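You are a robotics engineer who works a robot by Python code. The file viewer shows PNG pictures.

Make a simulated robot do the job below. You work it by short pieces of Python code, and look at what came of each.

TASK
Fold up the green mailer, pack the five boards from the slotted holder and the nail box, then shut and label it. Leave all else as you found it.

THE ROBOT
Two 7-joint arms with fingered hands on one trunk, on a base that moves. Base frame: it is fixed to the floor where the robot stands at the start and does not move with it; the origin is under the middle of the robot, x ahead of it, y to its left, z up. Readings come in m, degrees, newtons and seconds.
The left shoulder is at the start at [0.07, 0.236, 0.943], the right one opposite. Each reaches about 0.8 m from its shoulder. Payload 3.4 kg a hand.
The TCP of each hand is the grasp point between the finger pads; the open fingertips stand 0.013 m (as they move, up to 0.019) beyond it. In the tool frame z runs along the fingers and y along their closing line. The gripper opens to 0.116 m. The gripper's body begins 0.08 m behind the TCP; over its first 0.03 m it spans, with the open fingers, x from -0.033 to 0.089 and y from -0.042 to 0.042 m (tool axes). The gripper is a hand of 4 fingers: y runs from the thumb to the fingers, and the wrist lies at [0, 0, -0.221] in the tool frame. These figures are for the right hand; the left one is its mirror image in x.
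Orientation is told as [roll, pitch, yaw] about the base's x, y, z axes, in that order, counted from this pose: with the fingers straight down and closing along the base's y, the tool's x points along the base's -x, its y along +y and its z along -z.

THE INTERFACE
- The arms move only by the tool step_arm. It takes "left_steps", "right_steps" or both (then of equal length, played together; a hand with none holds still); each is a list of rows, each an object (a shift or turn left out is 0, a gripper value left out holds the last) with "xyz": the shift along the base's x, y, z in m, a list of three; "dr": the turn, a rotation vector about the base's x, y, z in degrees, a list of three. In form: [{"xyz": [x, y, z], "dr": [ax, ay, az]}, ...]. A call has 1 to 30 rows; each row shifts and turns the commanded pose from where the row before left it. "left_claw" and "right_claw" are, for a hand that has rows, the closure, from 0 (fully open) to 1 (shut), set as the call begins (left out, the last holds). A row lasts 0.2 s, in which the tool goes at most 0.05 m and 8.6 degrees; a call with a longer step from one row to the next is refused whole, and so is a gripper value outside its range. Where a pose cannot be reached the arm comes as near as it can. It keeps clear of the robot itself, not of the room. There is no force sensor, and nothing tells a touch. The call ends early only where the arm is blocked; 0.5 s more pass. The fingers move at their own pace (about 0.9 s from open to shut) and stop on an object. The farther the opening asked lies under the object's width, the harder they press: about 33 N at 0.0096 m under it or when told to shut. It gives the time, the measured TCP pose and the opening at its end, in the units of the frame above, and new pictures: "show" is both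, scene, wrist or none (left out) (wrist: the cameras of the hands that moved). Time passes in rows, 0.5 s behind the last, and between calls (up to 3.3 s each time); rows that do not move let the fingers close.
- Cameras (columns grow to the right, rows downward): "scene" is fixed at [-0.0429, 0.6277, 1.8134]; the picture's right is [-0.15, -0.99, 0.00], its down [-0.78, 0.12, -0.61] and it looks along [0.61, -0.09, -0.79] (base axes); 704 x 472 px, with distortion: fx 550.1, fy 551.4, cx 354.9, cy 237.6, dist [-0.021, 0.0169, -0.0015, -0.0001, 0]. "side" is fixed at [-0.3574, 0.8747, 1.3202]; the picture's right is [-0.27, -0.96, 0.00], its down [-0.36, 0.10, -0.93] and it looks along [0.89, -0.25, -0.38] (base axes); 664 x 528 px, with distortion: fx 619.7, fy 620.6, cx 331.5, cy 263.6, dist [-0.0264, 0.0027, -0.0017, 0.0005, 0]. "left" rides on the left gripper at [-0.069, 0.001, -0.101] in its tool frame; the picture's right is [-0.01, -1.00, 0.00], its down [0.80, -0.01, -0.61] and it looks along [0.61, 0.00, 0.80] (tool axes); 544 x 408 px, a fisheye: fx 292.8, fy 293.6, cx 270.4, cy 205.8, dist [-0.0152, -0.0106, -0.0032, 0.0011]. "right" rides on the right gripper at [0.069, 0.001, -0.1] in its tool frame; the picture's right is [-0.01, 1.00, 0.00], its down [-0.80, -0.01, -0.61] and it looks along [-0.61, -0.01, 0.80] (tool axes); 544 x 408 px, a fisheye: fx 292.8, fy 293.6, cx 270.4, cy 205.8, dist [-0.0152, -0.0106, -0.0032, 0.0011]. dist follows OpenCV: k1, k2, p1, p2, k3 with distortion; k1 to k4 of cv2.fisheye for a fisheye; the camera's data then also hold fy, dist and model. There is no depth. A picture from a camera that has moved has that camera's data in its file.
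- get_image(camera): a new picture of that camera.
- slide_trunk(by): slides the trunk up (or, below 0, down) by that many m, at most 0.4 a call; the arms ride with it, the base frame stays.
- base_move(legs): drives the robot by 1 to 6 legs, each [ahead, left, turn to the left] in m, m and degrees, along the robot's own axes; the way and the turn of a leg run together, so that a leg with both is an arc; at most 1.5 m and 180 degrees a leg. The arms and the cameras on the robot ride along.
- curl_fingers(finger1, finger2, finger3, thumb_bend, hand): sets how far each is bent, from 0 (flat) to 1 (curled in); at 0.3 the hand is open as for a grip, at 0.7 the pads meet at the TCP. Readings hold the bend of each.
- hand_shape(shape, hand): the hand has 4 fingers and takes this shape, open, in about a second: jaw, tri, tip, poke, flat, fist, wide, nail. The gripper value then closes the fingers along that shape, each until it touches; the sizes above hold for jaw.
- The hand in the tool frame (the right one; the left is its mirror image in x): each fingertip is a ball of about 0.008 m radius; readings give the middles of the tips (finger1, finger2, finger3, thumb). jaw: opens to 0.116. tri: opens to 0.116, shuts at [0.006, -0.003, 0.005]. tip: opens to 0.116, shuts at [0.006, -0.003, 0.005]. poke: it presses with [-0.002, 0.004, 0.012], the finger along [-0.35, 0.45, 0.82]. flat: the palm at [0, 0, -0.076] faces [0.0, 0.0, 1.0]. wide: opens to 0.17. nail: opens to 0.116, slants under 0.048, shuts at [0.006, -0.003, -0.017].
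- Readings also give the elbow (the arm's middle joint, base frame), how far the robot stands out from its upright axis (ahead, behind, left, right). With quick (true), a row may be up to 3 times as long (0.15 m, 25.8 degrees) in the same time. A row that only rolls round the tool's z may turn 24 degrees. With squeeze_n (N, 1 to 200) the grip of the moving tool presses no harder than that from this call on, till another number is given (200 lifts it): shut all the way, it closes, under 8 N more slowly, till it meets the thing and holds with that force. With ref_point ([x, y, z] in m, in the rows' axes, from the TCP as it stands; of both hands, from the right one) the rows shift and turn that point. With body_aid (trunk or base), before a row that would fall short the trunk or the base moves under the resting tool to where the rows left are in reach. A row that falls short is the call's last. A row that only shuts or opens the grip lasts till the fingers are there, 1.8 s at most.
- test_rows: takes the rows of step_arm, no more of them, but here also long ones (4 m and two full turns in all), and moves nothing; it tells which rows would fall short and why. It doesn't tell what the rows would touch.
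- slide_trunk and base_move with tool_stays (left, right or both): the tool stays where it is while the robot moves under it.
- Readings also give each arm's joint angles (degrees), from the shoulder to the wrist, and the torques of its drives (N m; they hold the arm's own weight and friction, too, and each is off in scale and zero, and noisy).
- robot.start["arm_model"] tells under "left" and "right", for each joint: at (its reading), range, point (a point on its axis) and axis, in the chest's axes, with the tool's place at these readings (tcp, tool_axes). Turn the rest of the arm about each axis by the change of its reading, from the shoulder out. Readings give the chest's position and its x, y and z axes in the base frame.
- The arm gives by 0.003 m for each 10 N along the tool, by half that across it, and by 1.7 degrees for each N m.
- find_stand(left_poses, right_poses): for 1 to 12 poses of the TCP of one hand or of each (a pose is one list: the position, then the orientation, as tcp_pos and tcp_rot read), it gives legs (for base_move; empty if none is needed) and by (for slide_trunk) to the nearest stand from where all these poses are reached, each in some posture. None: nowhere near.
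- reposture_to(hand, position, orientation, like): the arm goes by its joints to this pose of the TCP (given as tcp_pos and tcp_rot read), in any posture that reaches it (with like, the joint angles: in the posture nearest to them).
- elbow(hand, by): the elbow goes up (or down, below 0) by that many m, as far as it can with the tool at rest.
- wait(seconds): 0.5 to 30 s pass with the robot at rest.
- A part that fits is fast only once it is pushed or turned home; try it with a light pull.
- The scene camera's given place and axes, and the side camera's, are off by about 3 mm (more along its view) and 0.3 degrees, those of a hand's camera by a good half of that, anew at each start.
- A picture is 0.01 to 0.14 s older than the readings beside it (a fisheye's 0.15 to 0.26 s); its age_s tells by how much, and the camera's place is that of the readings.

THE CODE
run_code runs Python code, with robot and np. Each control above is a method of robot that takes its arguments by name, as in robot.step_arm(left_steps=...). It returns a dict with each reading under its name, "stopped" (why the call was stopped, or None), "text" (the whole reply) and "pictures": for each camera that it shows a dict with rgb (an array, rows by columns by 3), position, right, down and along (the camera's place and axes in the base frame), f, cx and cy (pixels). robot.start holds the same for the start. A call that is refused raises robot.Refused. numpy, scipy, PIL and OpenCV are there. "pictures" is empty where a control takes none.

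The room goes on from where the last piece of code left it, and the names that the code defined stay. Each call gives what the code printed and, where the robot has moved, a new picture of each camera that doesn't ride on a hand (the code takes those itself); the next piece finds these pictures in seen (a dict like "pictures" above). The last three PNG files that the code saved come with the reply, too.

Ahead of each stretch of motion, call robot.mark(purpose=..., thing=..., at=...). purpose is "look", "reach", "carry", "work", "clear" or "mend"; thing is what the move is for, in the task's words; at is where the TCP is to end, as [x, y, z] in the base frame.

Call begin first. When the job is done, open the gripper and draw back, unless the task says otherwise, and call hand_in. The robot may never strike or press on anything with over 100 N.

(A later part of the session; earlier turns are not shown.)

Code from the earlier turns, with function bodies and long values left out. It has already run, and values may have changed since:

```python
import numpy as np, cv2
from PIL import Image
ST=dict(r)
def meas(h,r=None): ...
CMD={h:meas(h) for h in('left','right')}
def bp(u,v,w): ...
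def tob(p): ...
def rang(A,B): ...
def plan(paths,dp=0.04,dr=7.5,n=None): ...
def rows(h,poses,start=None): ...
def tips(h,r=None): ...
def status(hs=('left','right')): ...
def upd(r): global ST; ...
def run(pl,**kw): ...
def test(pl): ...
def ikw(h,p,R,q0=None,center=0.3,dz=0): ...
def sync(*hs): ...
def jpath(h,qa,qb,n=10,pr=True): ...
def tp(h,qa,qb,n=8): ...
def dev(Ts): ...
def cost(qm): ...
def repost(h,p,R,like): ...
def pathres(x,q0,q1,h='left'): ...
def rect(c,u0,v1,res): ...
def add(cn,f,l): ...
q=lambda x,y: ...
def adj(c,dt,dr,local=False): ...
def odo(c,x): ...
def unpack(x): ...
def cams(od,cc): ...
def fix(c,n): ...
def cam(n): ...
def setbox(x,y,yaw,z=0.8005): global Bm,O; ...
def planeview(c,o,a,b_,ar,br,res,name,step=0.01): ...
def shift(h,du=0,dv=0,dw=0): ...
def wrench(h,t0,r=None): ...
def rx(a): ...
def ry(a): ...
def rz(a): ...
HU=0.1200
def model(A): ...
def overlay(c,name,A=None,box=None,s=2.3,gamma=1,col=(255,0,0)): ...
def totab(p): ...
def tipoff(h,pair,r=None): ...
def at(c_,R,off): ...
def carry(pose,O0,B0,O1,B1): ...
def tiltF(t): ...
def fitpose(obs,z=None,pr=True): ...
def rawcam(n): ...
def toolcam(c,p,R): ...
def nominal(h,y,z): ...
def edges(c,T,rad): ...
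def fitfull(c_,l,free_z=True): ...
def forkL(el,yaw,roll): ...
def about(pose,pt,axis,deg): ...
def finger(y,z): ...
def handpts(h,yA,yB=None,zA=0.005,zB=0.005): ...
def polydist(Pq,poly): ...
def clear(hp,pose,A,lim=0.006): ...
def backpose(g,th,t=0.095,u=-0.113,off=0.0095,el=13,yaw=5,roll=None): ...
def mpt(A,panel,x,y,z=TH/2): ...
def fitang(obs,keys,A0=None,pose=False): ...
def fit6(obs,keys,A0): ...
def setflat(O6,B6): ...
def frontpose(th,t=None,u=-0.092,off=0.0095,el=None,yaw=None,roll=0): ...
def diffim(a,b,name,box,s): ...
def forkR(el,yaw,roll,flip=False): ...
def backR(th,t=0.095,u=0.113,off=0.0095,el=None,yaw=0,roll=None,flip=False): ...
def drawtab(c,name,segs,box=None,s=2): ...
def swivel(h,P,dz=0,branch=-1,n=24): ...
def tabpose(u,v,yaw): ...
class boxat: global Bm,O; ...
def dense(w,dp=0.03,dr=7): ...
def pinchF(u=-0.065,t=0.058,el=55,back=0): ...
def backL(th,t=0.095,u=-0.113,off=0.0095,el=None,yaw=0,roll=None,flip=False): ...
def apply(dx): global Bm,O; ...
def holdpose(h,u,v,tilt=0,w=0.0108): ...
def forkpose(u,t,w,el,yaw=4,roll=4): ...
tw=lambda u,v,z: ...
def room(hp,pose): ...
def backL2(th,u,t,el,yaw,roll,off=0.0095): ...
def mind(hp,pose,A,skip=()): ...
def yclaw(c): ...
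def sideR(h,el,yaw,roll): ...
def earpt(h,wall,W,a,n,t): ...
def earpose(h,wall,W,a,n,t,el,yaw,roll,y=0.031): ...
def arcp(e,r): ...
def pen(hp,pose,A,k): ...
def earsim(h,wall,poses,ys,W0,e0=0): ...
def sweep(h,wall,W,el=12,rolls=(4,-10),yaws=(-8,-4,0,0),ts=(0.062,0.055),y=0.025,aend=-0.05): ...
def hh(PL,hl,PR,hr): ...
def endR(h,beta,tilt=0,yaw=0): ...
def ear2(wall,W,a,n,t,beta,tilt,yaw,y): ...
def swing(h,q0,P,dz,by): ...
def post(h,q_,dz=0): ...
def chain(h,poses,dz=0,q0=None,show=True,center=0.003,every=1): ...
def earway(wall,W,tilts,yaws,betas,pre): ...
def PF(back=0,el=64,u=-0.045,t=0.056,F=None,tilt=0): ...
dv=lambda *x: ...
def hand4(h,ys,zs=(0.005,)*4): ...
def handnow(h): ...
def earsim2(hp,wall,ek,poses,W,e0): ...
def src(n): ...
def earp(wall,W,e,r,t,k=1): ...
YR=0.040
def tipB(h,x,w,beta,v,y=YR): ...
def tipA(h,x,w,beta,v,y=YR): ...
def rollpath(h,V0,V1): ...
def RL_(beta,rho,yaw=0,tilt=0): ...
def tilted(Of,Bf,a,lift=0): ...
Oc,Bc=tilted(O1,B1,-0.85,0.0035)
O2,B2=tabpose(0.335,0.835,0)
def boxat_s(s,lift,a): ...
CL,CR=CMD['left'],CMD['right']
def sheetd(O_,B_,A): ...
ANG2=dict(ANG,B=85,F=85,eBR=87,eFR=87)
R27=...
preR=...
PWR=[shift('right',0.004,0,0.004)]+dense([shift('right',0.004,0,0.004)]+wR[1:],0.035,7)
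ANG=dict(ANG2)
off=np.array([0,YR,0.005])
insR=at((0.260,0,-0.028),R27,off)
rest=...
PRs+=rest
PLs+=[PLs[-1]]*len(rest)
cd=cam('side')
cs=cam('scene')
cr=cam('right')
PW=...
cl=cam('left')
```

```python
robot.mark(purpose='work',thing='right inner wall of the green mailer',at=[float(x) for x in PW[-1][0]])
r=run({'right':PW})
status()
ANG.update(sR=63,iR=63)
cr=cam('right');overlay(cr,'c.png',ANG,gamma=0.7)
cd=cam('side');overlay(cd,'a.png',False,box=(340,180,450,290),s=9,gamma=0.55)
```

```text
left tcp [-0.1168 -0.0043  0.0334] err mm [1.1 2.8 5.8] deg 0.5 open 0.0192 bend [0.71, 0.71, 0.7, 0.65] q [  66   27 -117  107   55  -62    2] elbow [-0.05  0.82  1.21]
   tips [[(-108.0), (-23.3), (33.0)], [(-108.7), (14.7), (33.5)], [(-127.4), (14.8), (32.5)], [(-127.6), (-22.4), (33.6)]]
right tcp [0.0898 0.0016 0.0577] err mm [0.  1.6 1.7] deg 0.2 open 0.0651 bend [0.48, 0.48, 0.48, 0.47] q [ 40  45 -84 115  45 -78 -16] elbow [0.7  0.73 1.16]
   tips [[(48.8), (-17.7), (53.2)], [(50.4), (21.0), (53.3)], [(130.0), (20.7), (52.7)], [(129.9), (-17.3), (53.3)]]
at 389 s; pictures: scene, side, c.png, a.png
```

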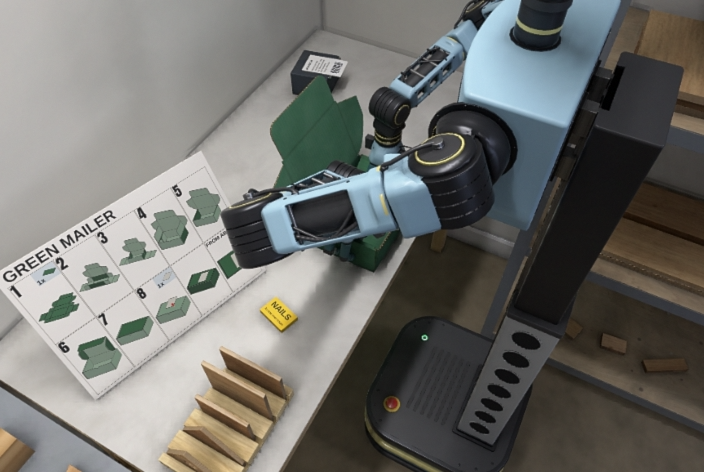

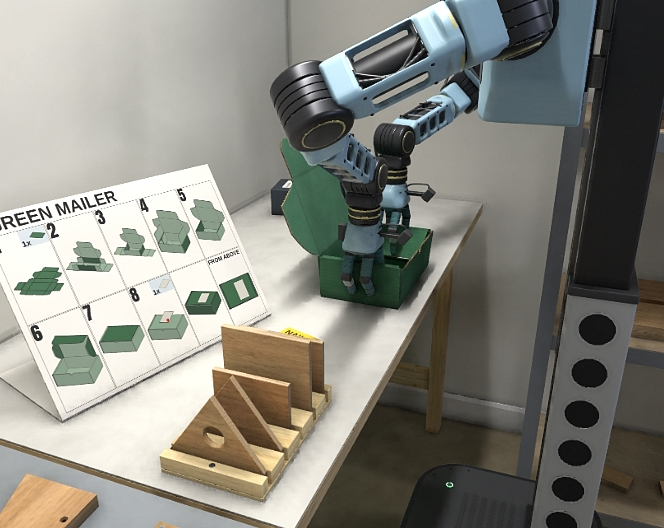

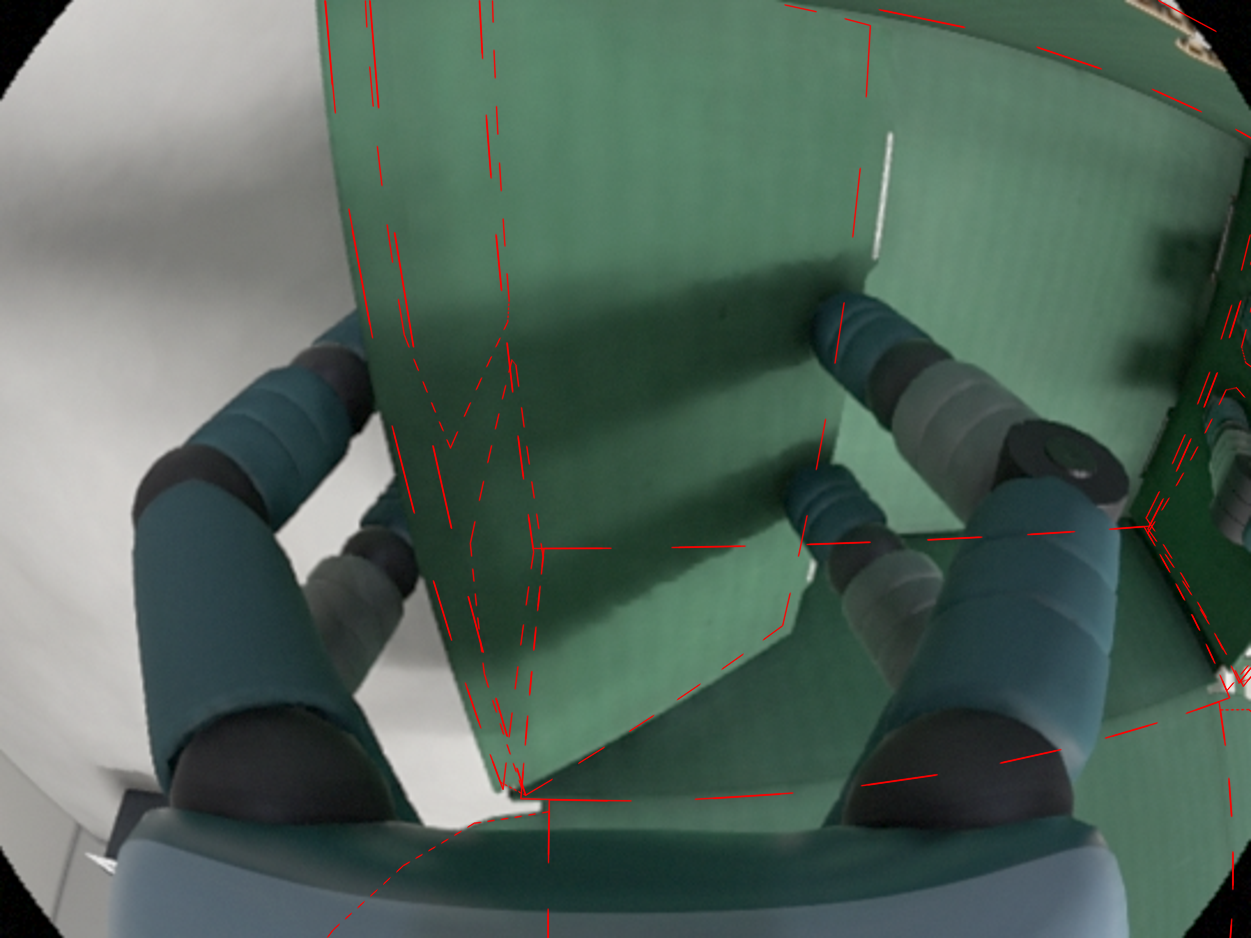

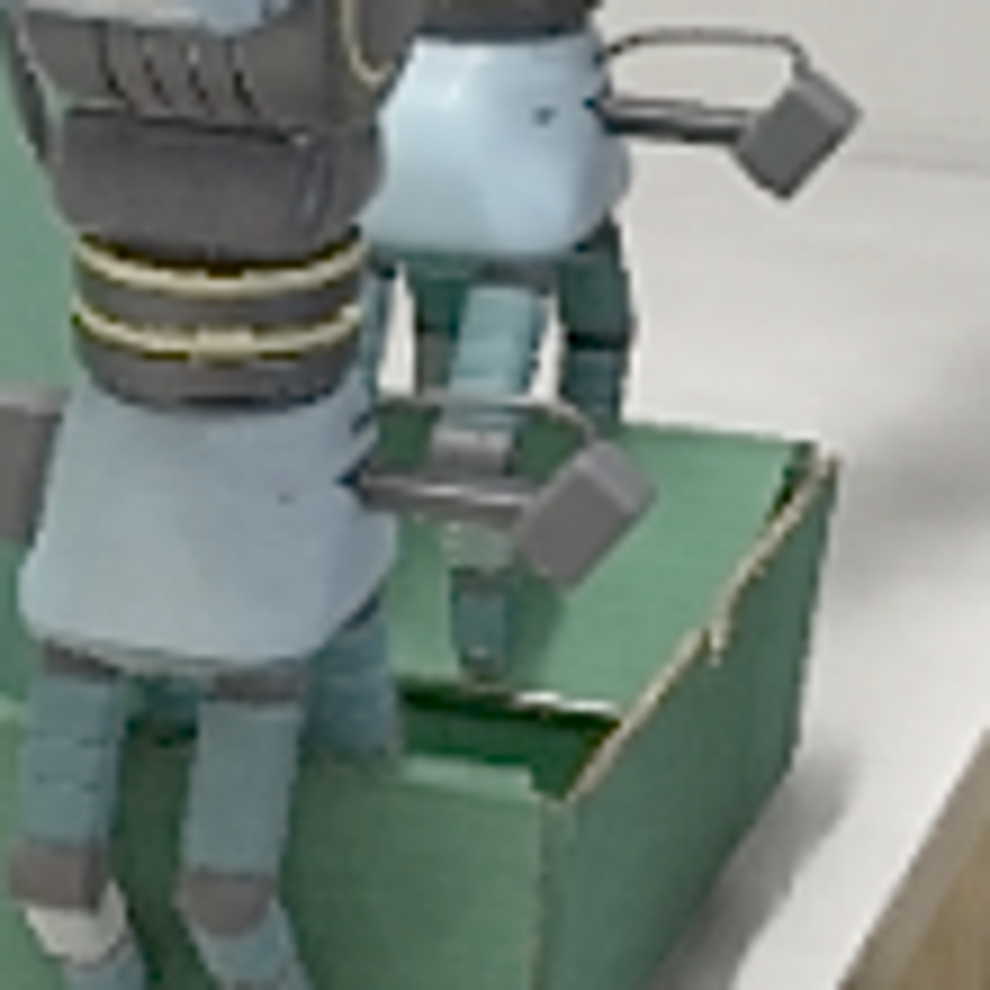

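```python
RVR=endR('right',90)
PW=[(bp(u_,-0.001,w_),RVR) for u_,w_ in ((0.098,0.049),(0.106,0.043),(0.113,0.038),(0.1175,0.035),(0.1178,0.034),(0.1178,0.034))]
robot.mark(purpose='work',thing='right inner wall of the green mailer',at=[float(x) for x in PW[-1][0]])
r=run({'right':PW},right_claw=1.0,squeeze_n=20)
status();print(np.array(ST['right_fingertips']))
ANG.update(sR=90,iR=90)
cr=cam('right');overlay(cr,'c.png',ANG,gamma=0.7)
cl=cam('left');overlay(cl,'b.png',ANG,gamma=0.7)
cd=cam('side');overlay(cd,'a.png',False,box=(310,190,450,320),s=7,gamma=0.55)
```

```text
left tcp [-0.1168 -0.0043  0.0334] err mm [1.1 2.8 5.8] deg 0.3 open 0.0192 bend [0.71, 0.71, 0.7, 0.65] q [  66   27 -117  107   55  -62    2] elbow [-0.05  0.82  1.21]
   tips [[(-108.0), (-23.3), (33.1)], [(-108.7), (14.7), (33.5)], [(-127.4), (14.8), (32.4)], [(-127.6), (-22.4), (33.6)]]
right tcp [ 0.1158 -0.001   0.035 ] err mm [-2. -0.  1.] deg 0.2 open 0.0607 bend [0.45, 0.46, 0.62, 0.47] q [ 38  48 -85 113  44 -73 -20] elbow [0.71 0.72 1.16]
   tips [[(70.9), (-19.8), (30.1)], [(71.7), (18.3), (31.1)], [(134.9), (18.2), (30.1)], [(156.2), (-20.0), (30.6)]]
[[ 0.0188  0.0449  0.005 ]
 [-0.0193  0.0441  0.0038]
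 [-0.0193 -0.0191  0.0048]
 [ 0.0189 -0.0404  0.0045]]
at 392 s; pictures: scene, side, c.png, b.png, a.png
```

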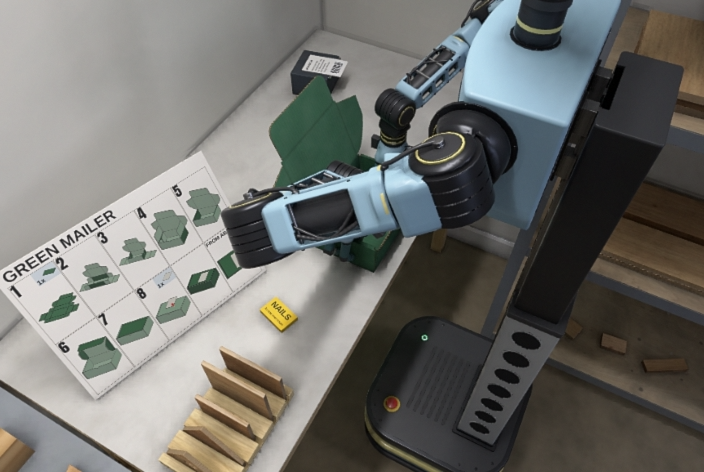

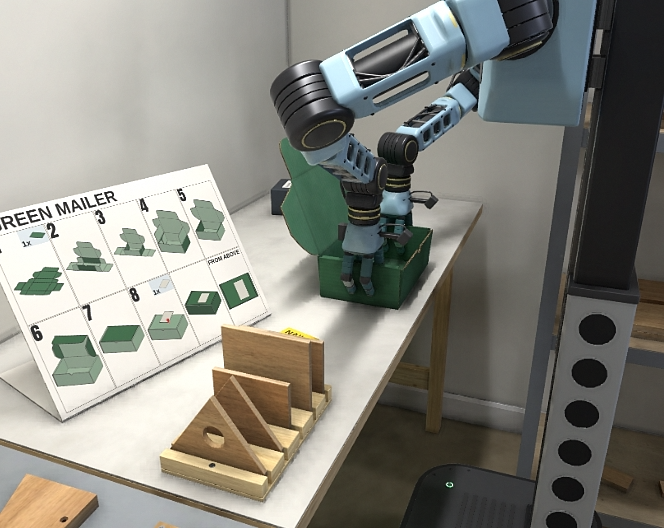

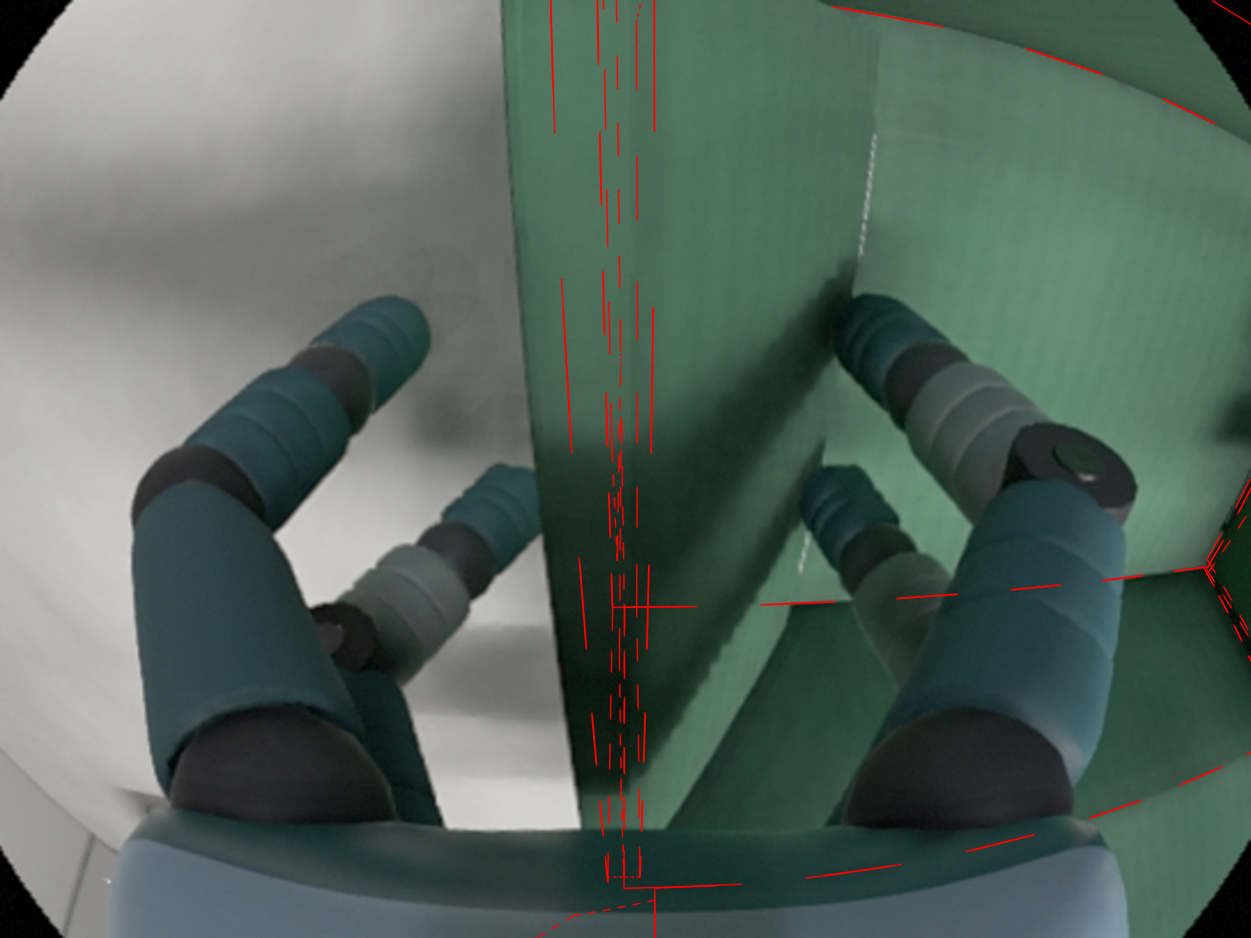

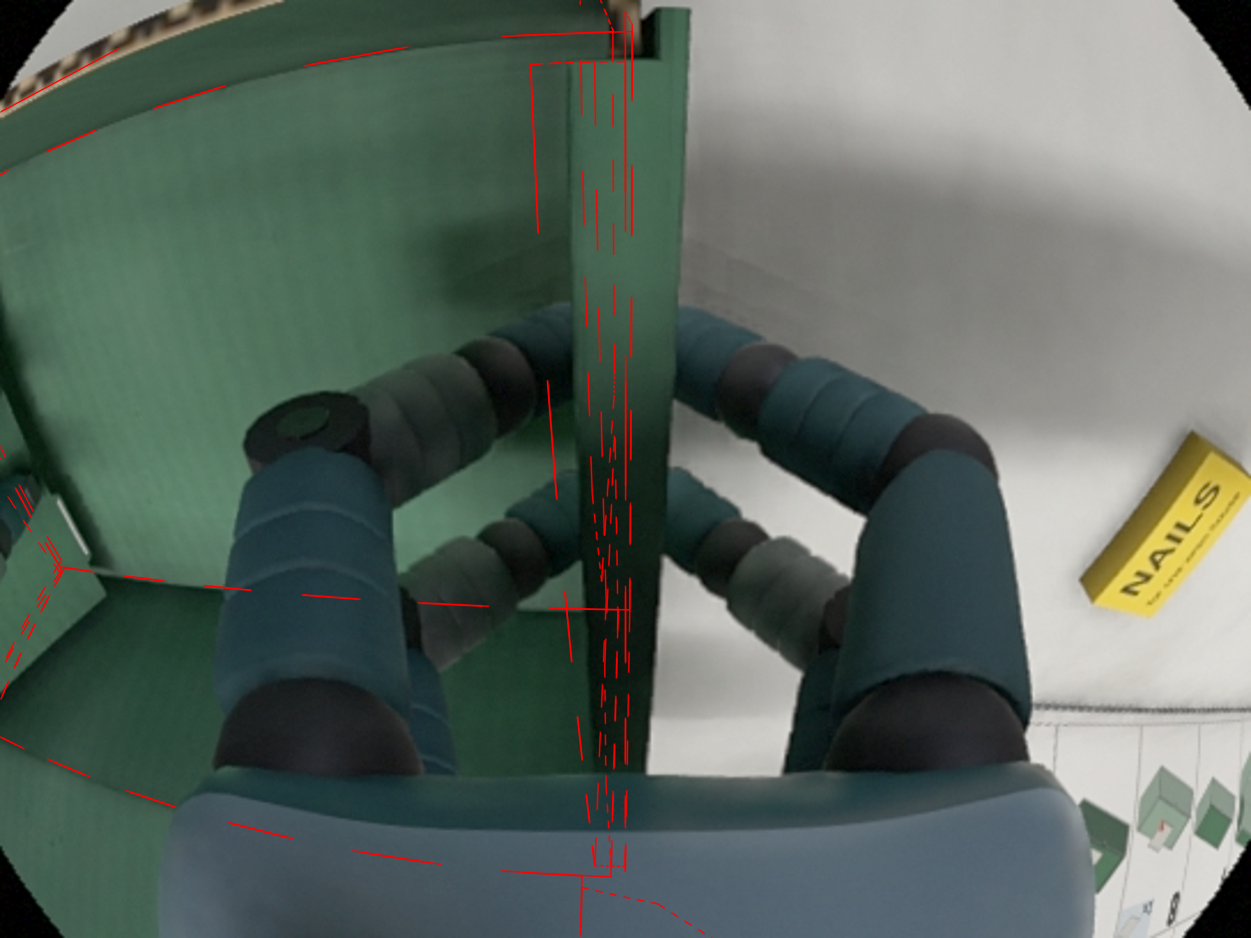

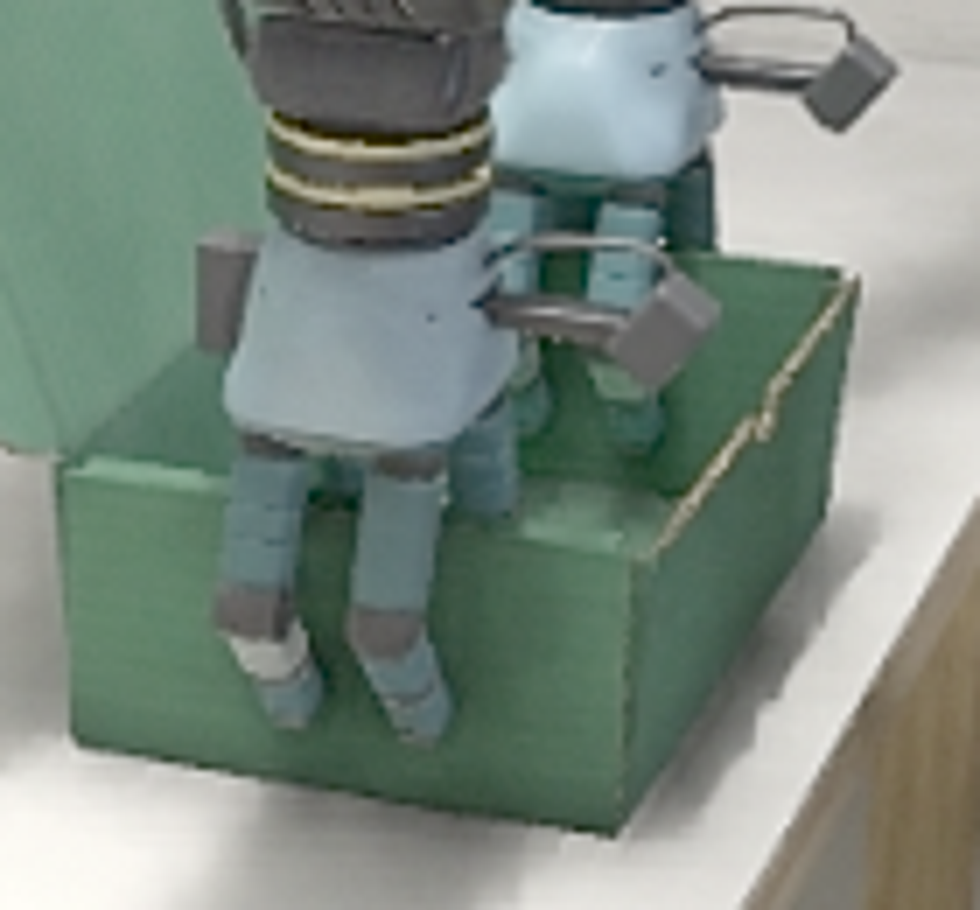

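```python
robot.mark(purpose='work',thing='right inner wall of the green mailer',at=[float(x) for x in CMD['right'][0]])
r=run({'right':[CMD['right']]},right_claw=1.0,squeeze_n=200)
status();print(np.array(ST['right_fingertips']))
cr=cam('right');overlay(cr,'c.png',False,gamma=0.7)
```

```text
left tcp [-0.1174 -0.0042  0.0333] err mm [0.5 2.8 5.7] deg 0.5 open 0.0193 bend [0.71, 0.71, 0.7, 0.65] q [  66   28 -117  107   55  -62    2] elbow [-0.05  0.82  1.21]
   tips [[(-109.3), (-23.6), (32.4)], [(-109.3), (14.8), (33.3)], [(-128.0), (14.8), (32.3)], [(-128.1), (-22.4), (33.6)]]
right tcp [0.1216 0.0008 0.0319] err mm [ 3.8  1.8 -2.1] deg 1.1 open 0.0206 bend [0.68, 0.68, 0.71, 0.64] q [ 38  49 -85 113  44 -74 -19] elbow [0.72 0.72 1.16]
   tips [[(107.9), (-17.8), (31.8)], [(109.1), (19.7), (31.1)], [(126.9), (19.6), (27.9)], [(128.6), (-18.5), (34.6)]]
[[ 0.0188  0.0134  0.    ]
 [-0.0187  0.0128  0.0006]
 [-0.0189 -0.005   0.004 ]
 [ 0.0192 -0.0074 -0.0026]]
at 393 s; pictures: scene, side, c.png
```

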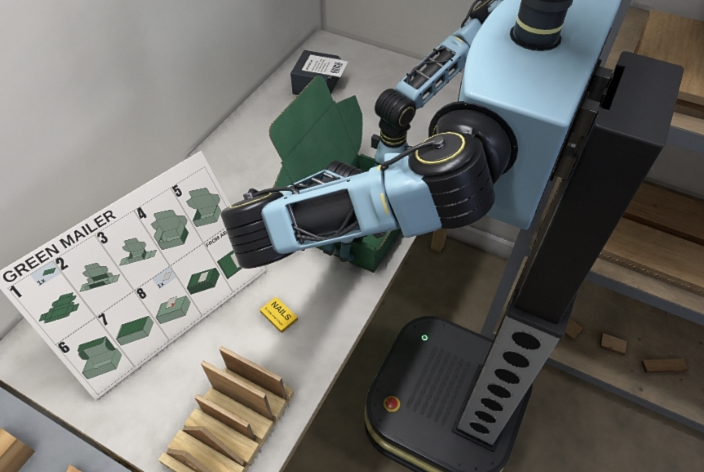

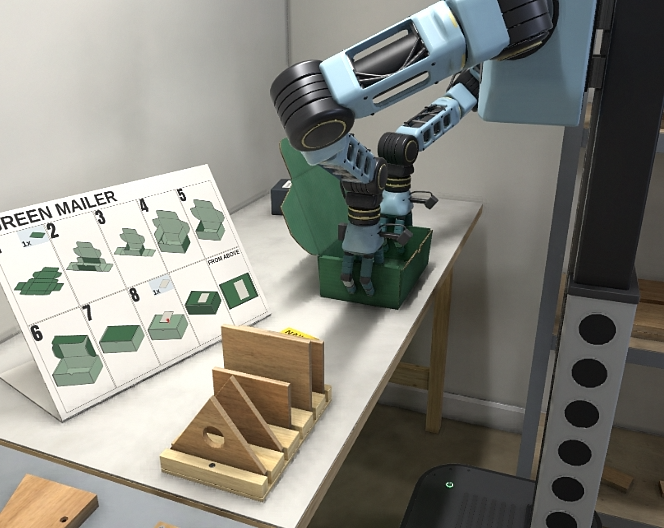

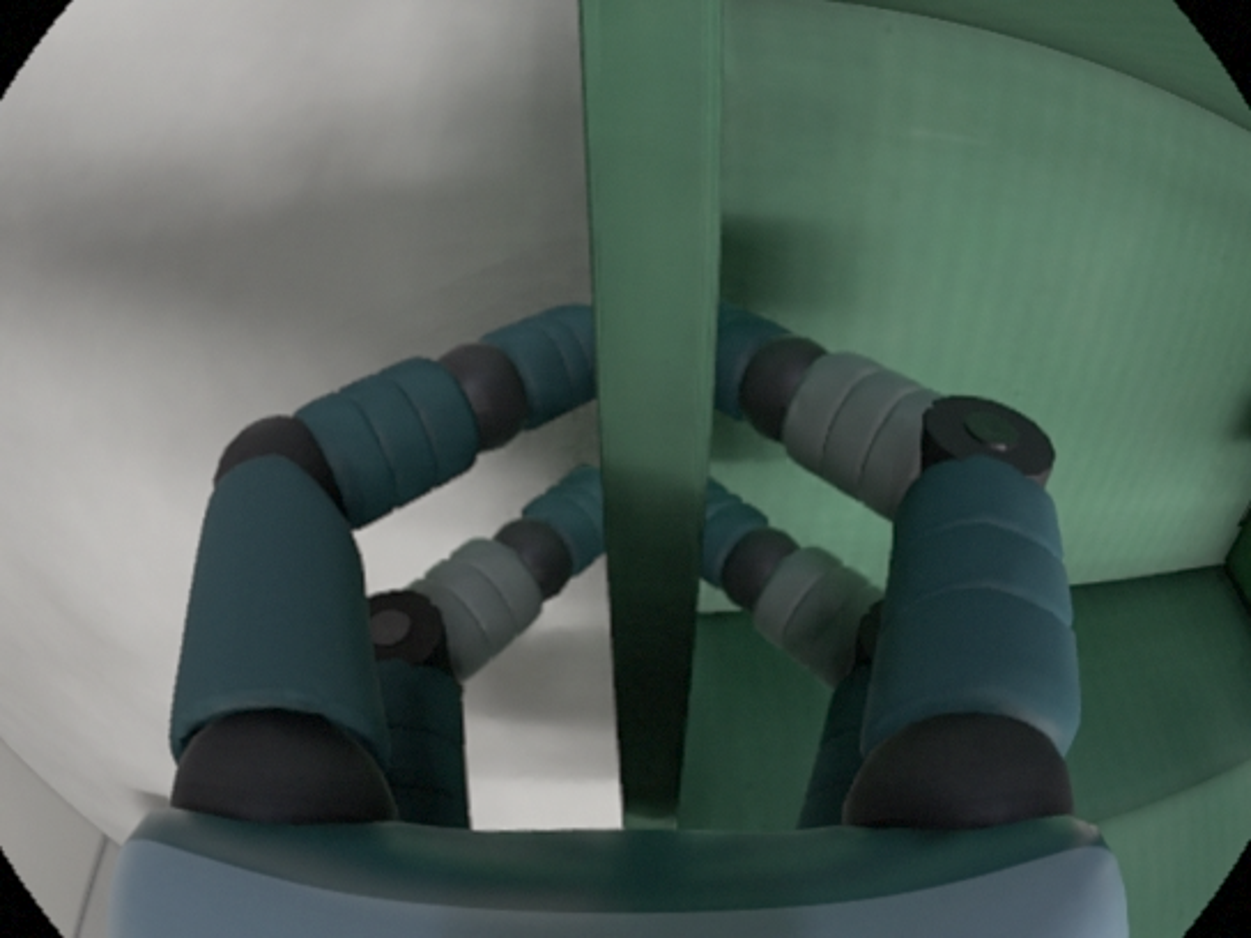

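```python
HL_,HR_=CMD['left'],CMD['right']
PRs=[(HR_[0]+dv(0.002,0,-0.0105)*f,HR_[1]) for f in (0.45,0.8,1)];PLs=[(HL_[0]+dv(0,0,-0.0025)*f,HL_[1]) for f in (0.45,0.8,1)]
robot.mark(purpose='work',thing='side walls of the green mailer, tabs into their slots',at=[float(x) for x in PRs[-1][0]])
r=run({'left':PLs,'right':PRs})
status();print(np.array(ST['right_fingertips']));print(np.array(ST['left_fingertips']))
cr=cam('right');overlay(cr,'c.png',False,gamma=0.7)
cl=cam('left');overlay(cl,'b.png',False,gamma=0.7)
cd=cam('side');overlay(cd,'a.png',False,box=(310,190,450,320),s=7,gamma=0.55)
```

```text
left tcp [-0.1172 -0.0043  0.0331] err mm [0.7 2.8 8. ] deg 0.5 open 0.0193 bend [0.71, 0.71, 0.7, 0.65] q [  66   27 -117  106   55  -62    2] elbow [-0.05  0.82  1.21]
   tips [[(-109.1), (-23.7), (32.1)], [(-109.1), (14.7), (33.2)], [(-127.8), (14.7), (32.2)], [(-127.9), (-22.5), (33.3)]]
right tcp [0.1213 0.001  0.0307] err mm [1.5 2.  7.2] deg 0.9 open 0.0207 bend [0.68, 0.68, 0.71, 0.64] q [ 38  49 -85 112  44 -73 -19] elbow [0.71 0.72 1.16]
   tips [[(107.6), (-17.6), (30.6)], [(108.7), (19.9), (30.1)], [(126.6), (19.9), (26.8)], [(128.1), (-18.4), (33.2)]]
[[ 0.0188  0.0134  0.    ]
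 [-0.0187  0.0128  0.0006]
 [-0.0189 -0.005   0.004 ]
 [ 0.0193 -0.0071 -0.0025]]
[[-0.0193  0.0082  0.001 ]
 [ 0.0191  0.008   0.0001]
 [ 0.019  -0.0107  0.0009]
 [-0.0182 -0.0106 -0.0004]]
at 394 s; pictures: scene, side, c.png, b.png, a.png
```

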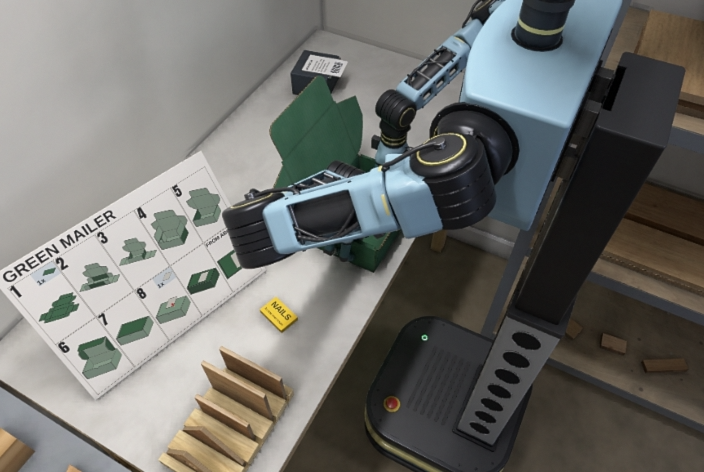

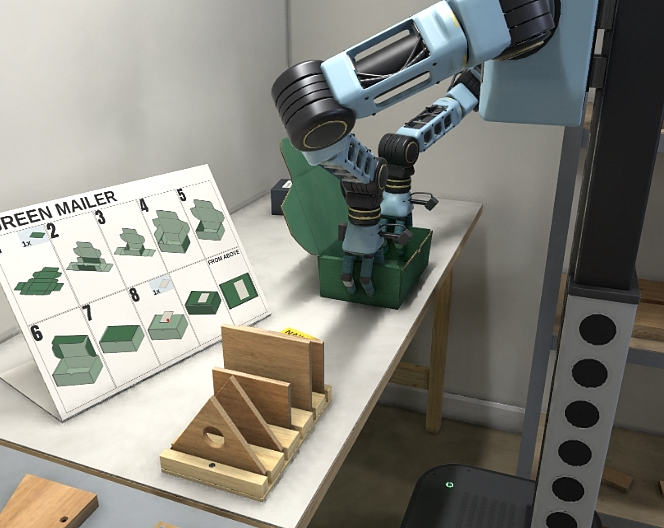

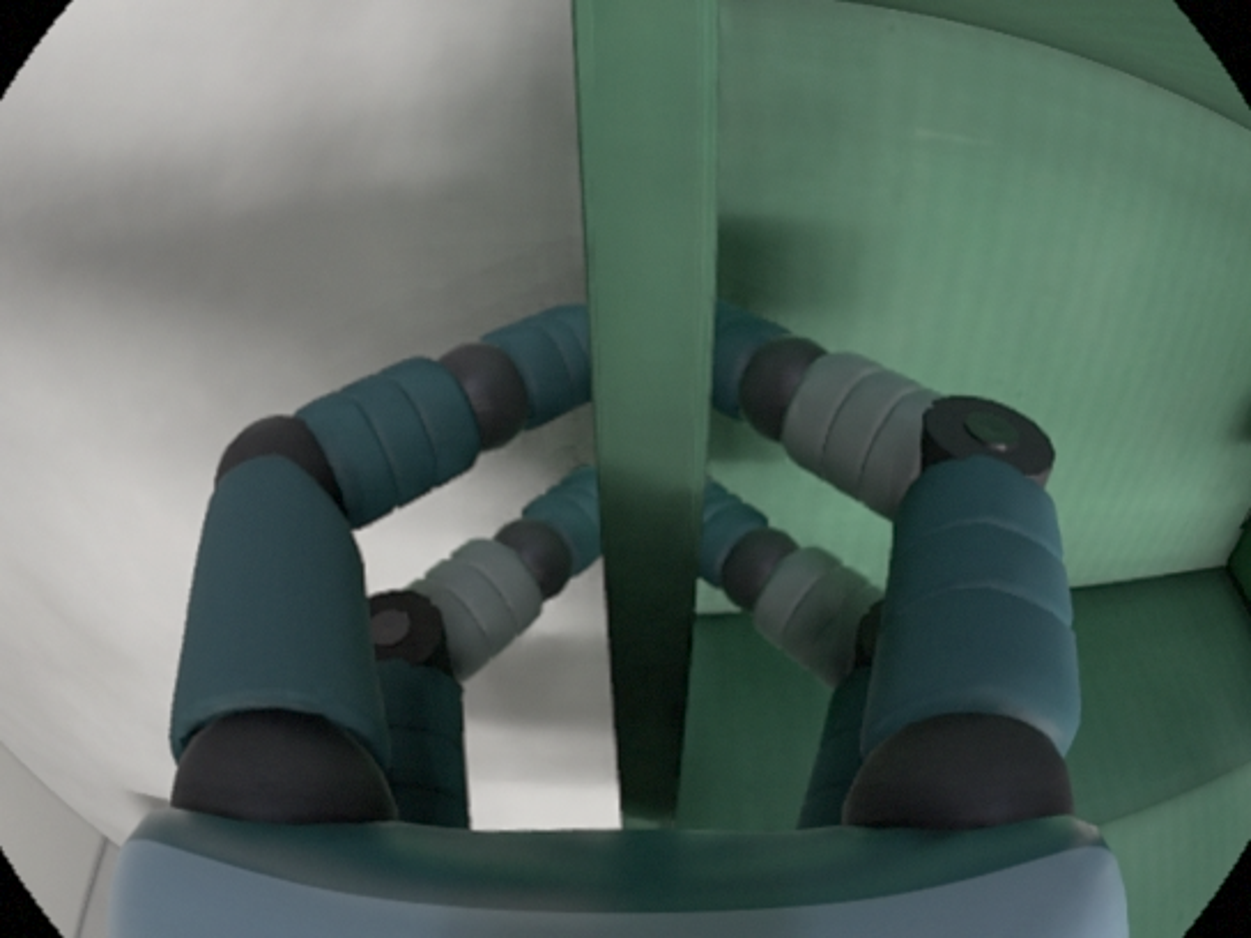

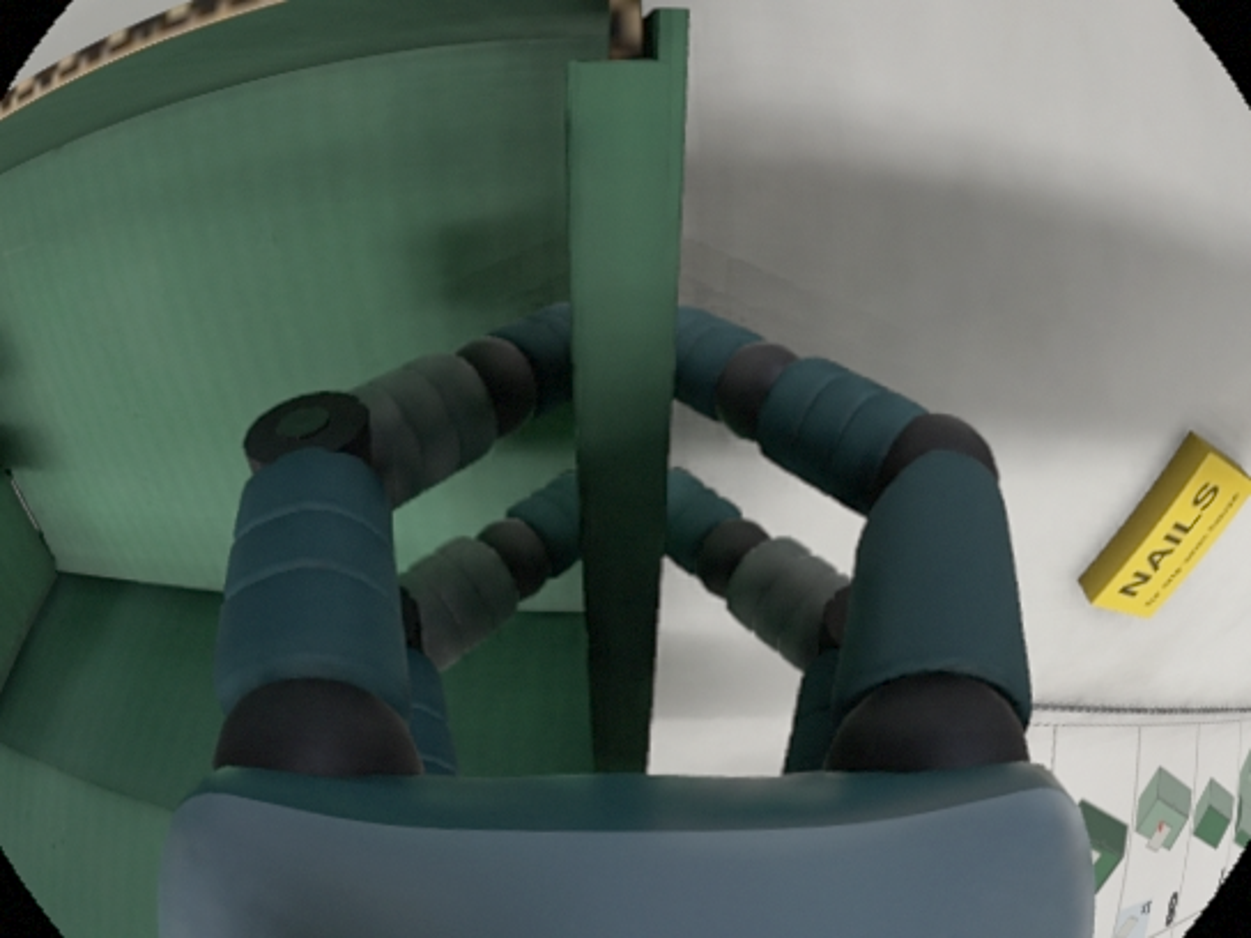

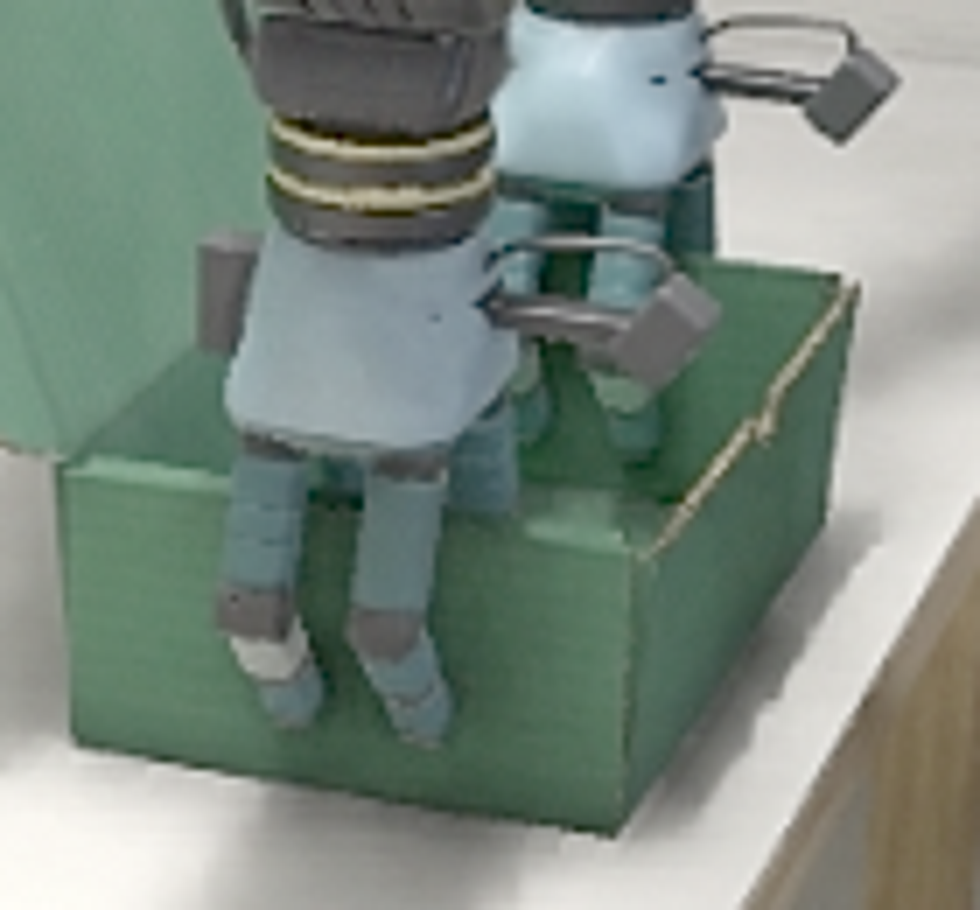

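```python
mL_,mR_=meas('left'),meas('right')
tLp=(bp(-0.108,-0.007,0.046),endR('left',90));tRp=(bp(0.109,-0.001,0.046),endR('right',90))
robot.mark(purpose='clear',thing='side walls of the green mailer',at=[float(x) for x in tRp[0]])
r=run({'left':[shift('left',0,0,0.009),tLp],'right':[shift('right',0,0,0.009),tRp]},left_claw=0.6,right_claw=0.6)
status()
cr=cam('right');overlay(cr,'c.png',False,gamma=0.7)
cl=cam('left');overlay(cl,'b.png',False,gamma=0.7)
cd=cam('side');overlay(cd,'a.png',False,box=(310,190,450,320),s=7,gamma=0.55)
```

```text
left tcp [-0.1069 -0.0041  0.0455] err mm [ 1.1  2.9 -0.5] deg 0.4 open 0.0462 bend [0.54, 0.54, 0.54, 0.54] q [  67   26 -116  108   56  -66    4] elbow [-0.04  0.82  1.21]
   tips [[(-75.6), (-23.3), (41.5)], [(-75.7), (15.4), (40.0)], [(-138.7), (14.7), (42.0)], [(-137.5), (-21.7), (40.4)]]
right tcp [0.1092 0.0003 0.0459] err mm [ 0.2  1.3 -0.1] deg 0.3 open 0.0464 bend [0.54, 0.54, 0.54, 0.54] q [ 40  48 -86 115  45 -76 -18] elbow [0.71 0.73 1.17]
   tips [[(77.7), (-18.3), (41.1)], [(78.7), (19.1), (40.8)], [(140.9), (19.5), (42.2)], [(140.4), (-18.4), (40.7)]]
at 396 s; pictures: scene, side, c.png, b.png, a.png
```

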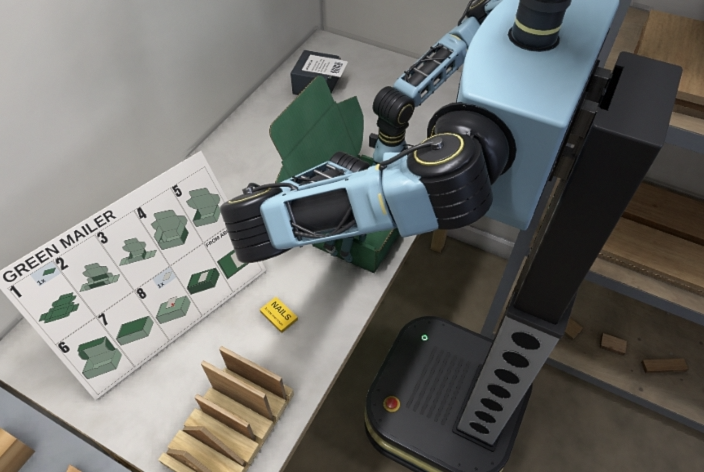

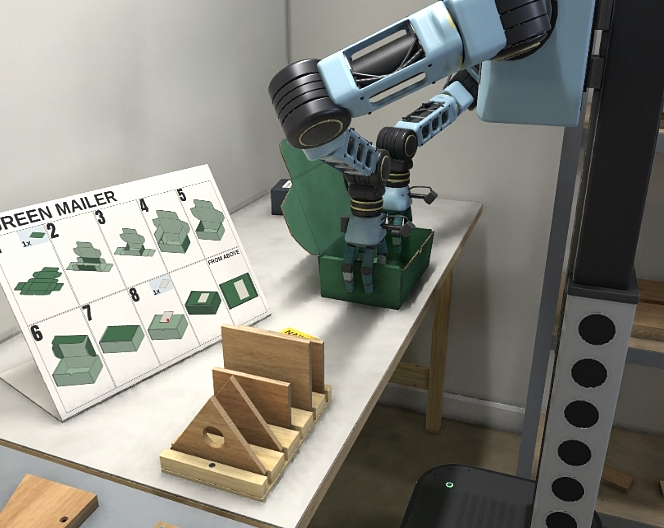

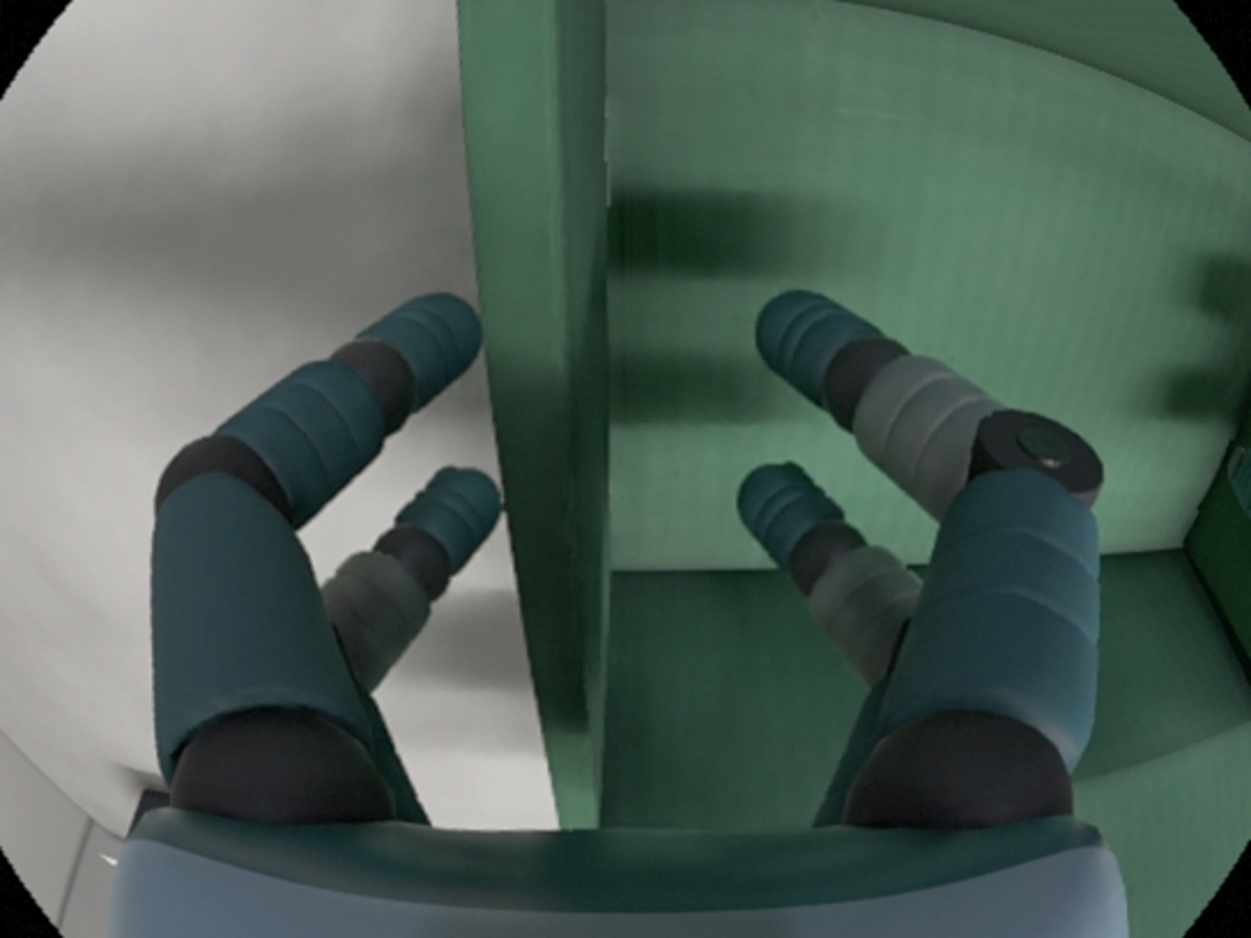

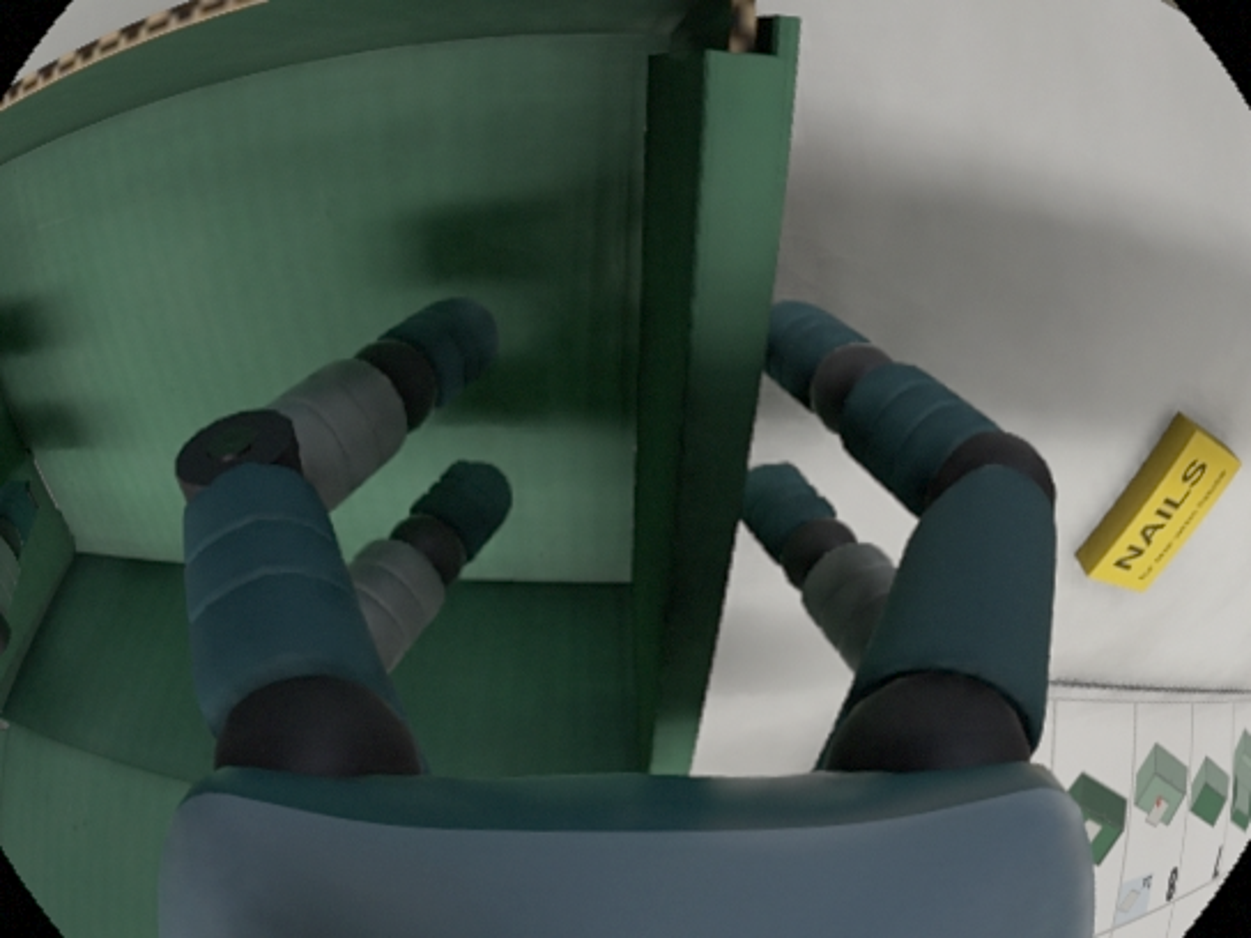

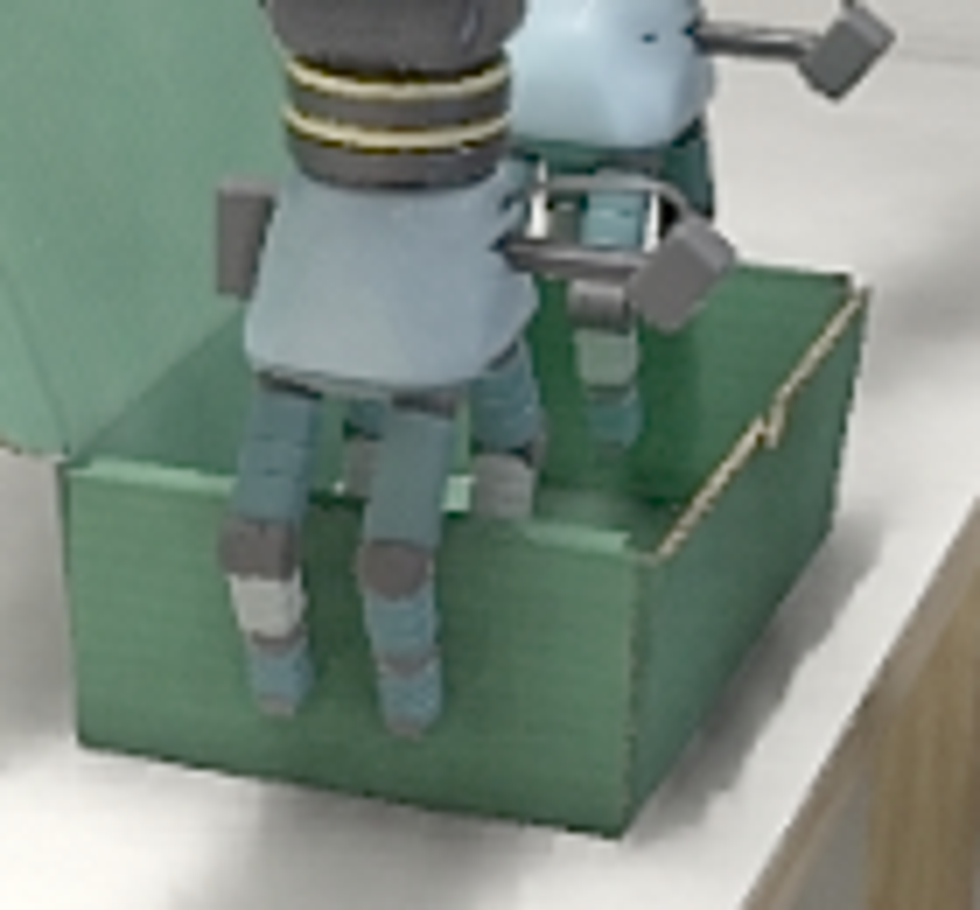

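```python
def multi(items,name):
    ims=[]
    for c_,box,s_,g_ in items:
        im=Image.fromarray((255*(np.asarray(c_['rgb'])/255.)**g_).astype(np.uint8)).crop(box);ims.append(im.resize((int(im.width*s_),int(im.height*s_)),Image.BICUBIC))
    W_=sum(i.width+6 for i in ims);H_=max(i.height for i in ims);o=Image.new('RGB',(W_,H_),'white');x=0
    for i in ims:o.paste(i,(x,0));x+=i.width+6
    o.save(name)
def avg(n,k=4):
    cs_=[cam(n) for _ in range(k)];c_=dict(cs_[0]);c_['rgb']=np.mean([np.asarray(x['rgb'],float) for x in cs_],0);return c_
cr=avg('right');cl=avg('left')
multi([(cr,(235,0,295,260),4,0.6),(cl,(255,0,315,260),4,0.5),(cl,(0,170,60,270),7,0.5),(cr,(484,160,544,260),7,0.5)],'a.png')
overlay(cr,'c.png',ANG,gamma=0.7);overlay(cl,'b.png',ANG,gamma=0.6)
```

```text
at 396 s; pictures: a.png, c.png, b.png
```

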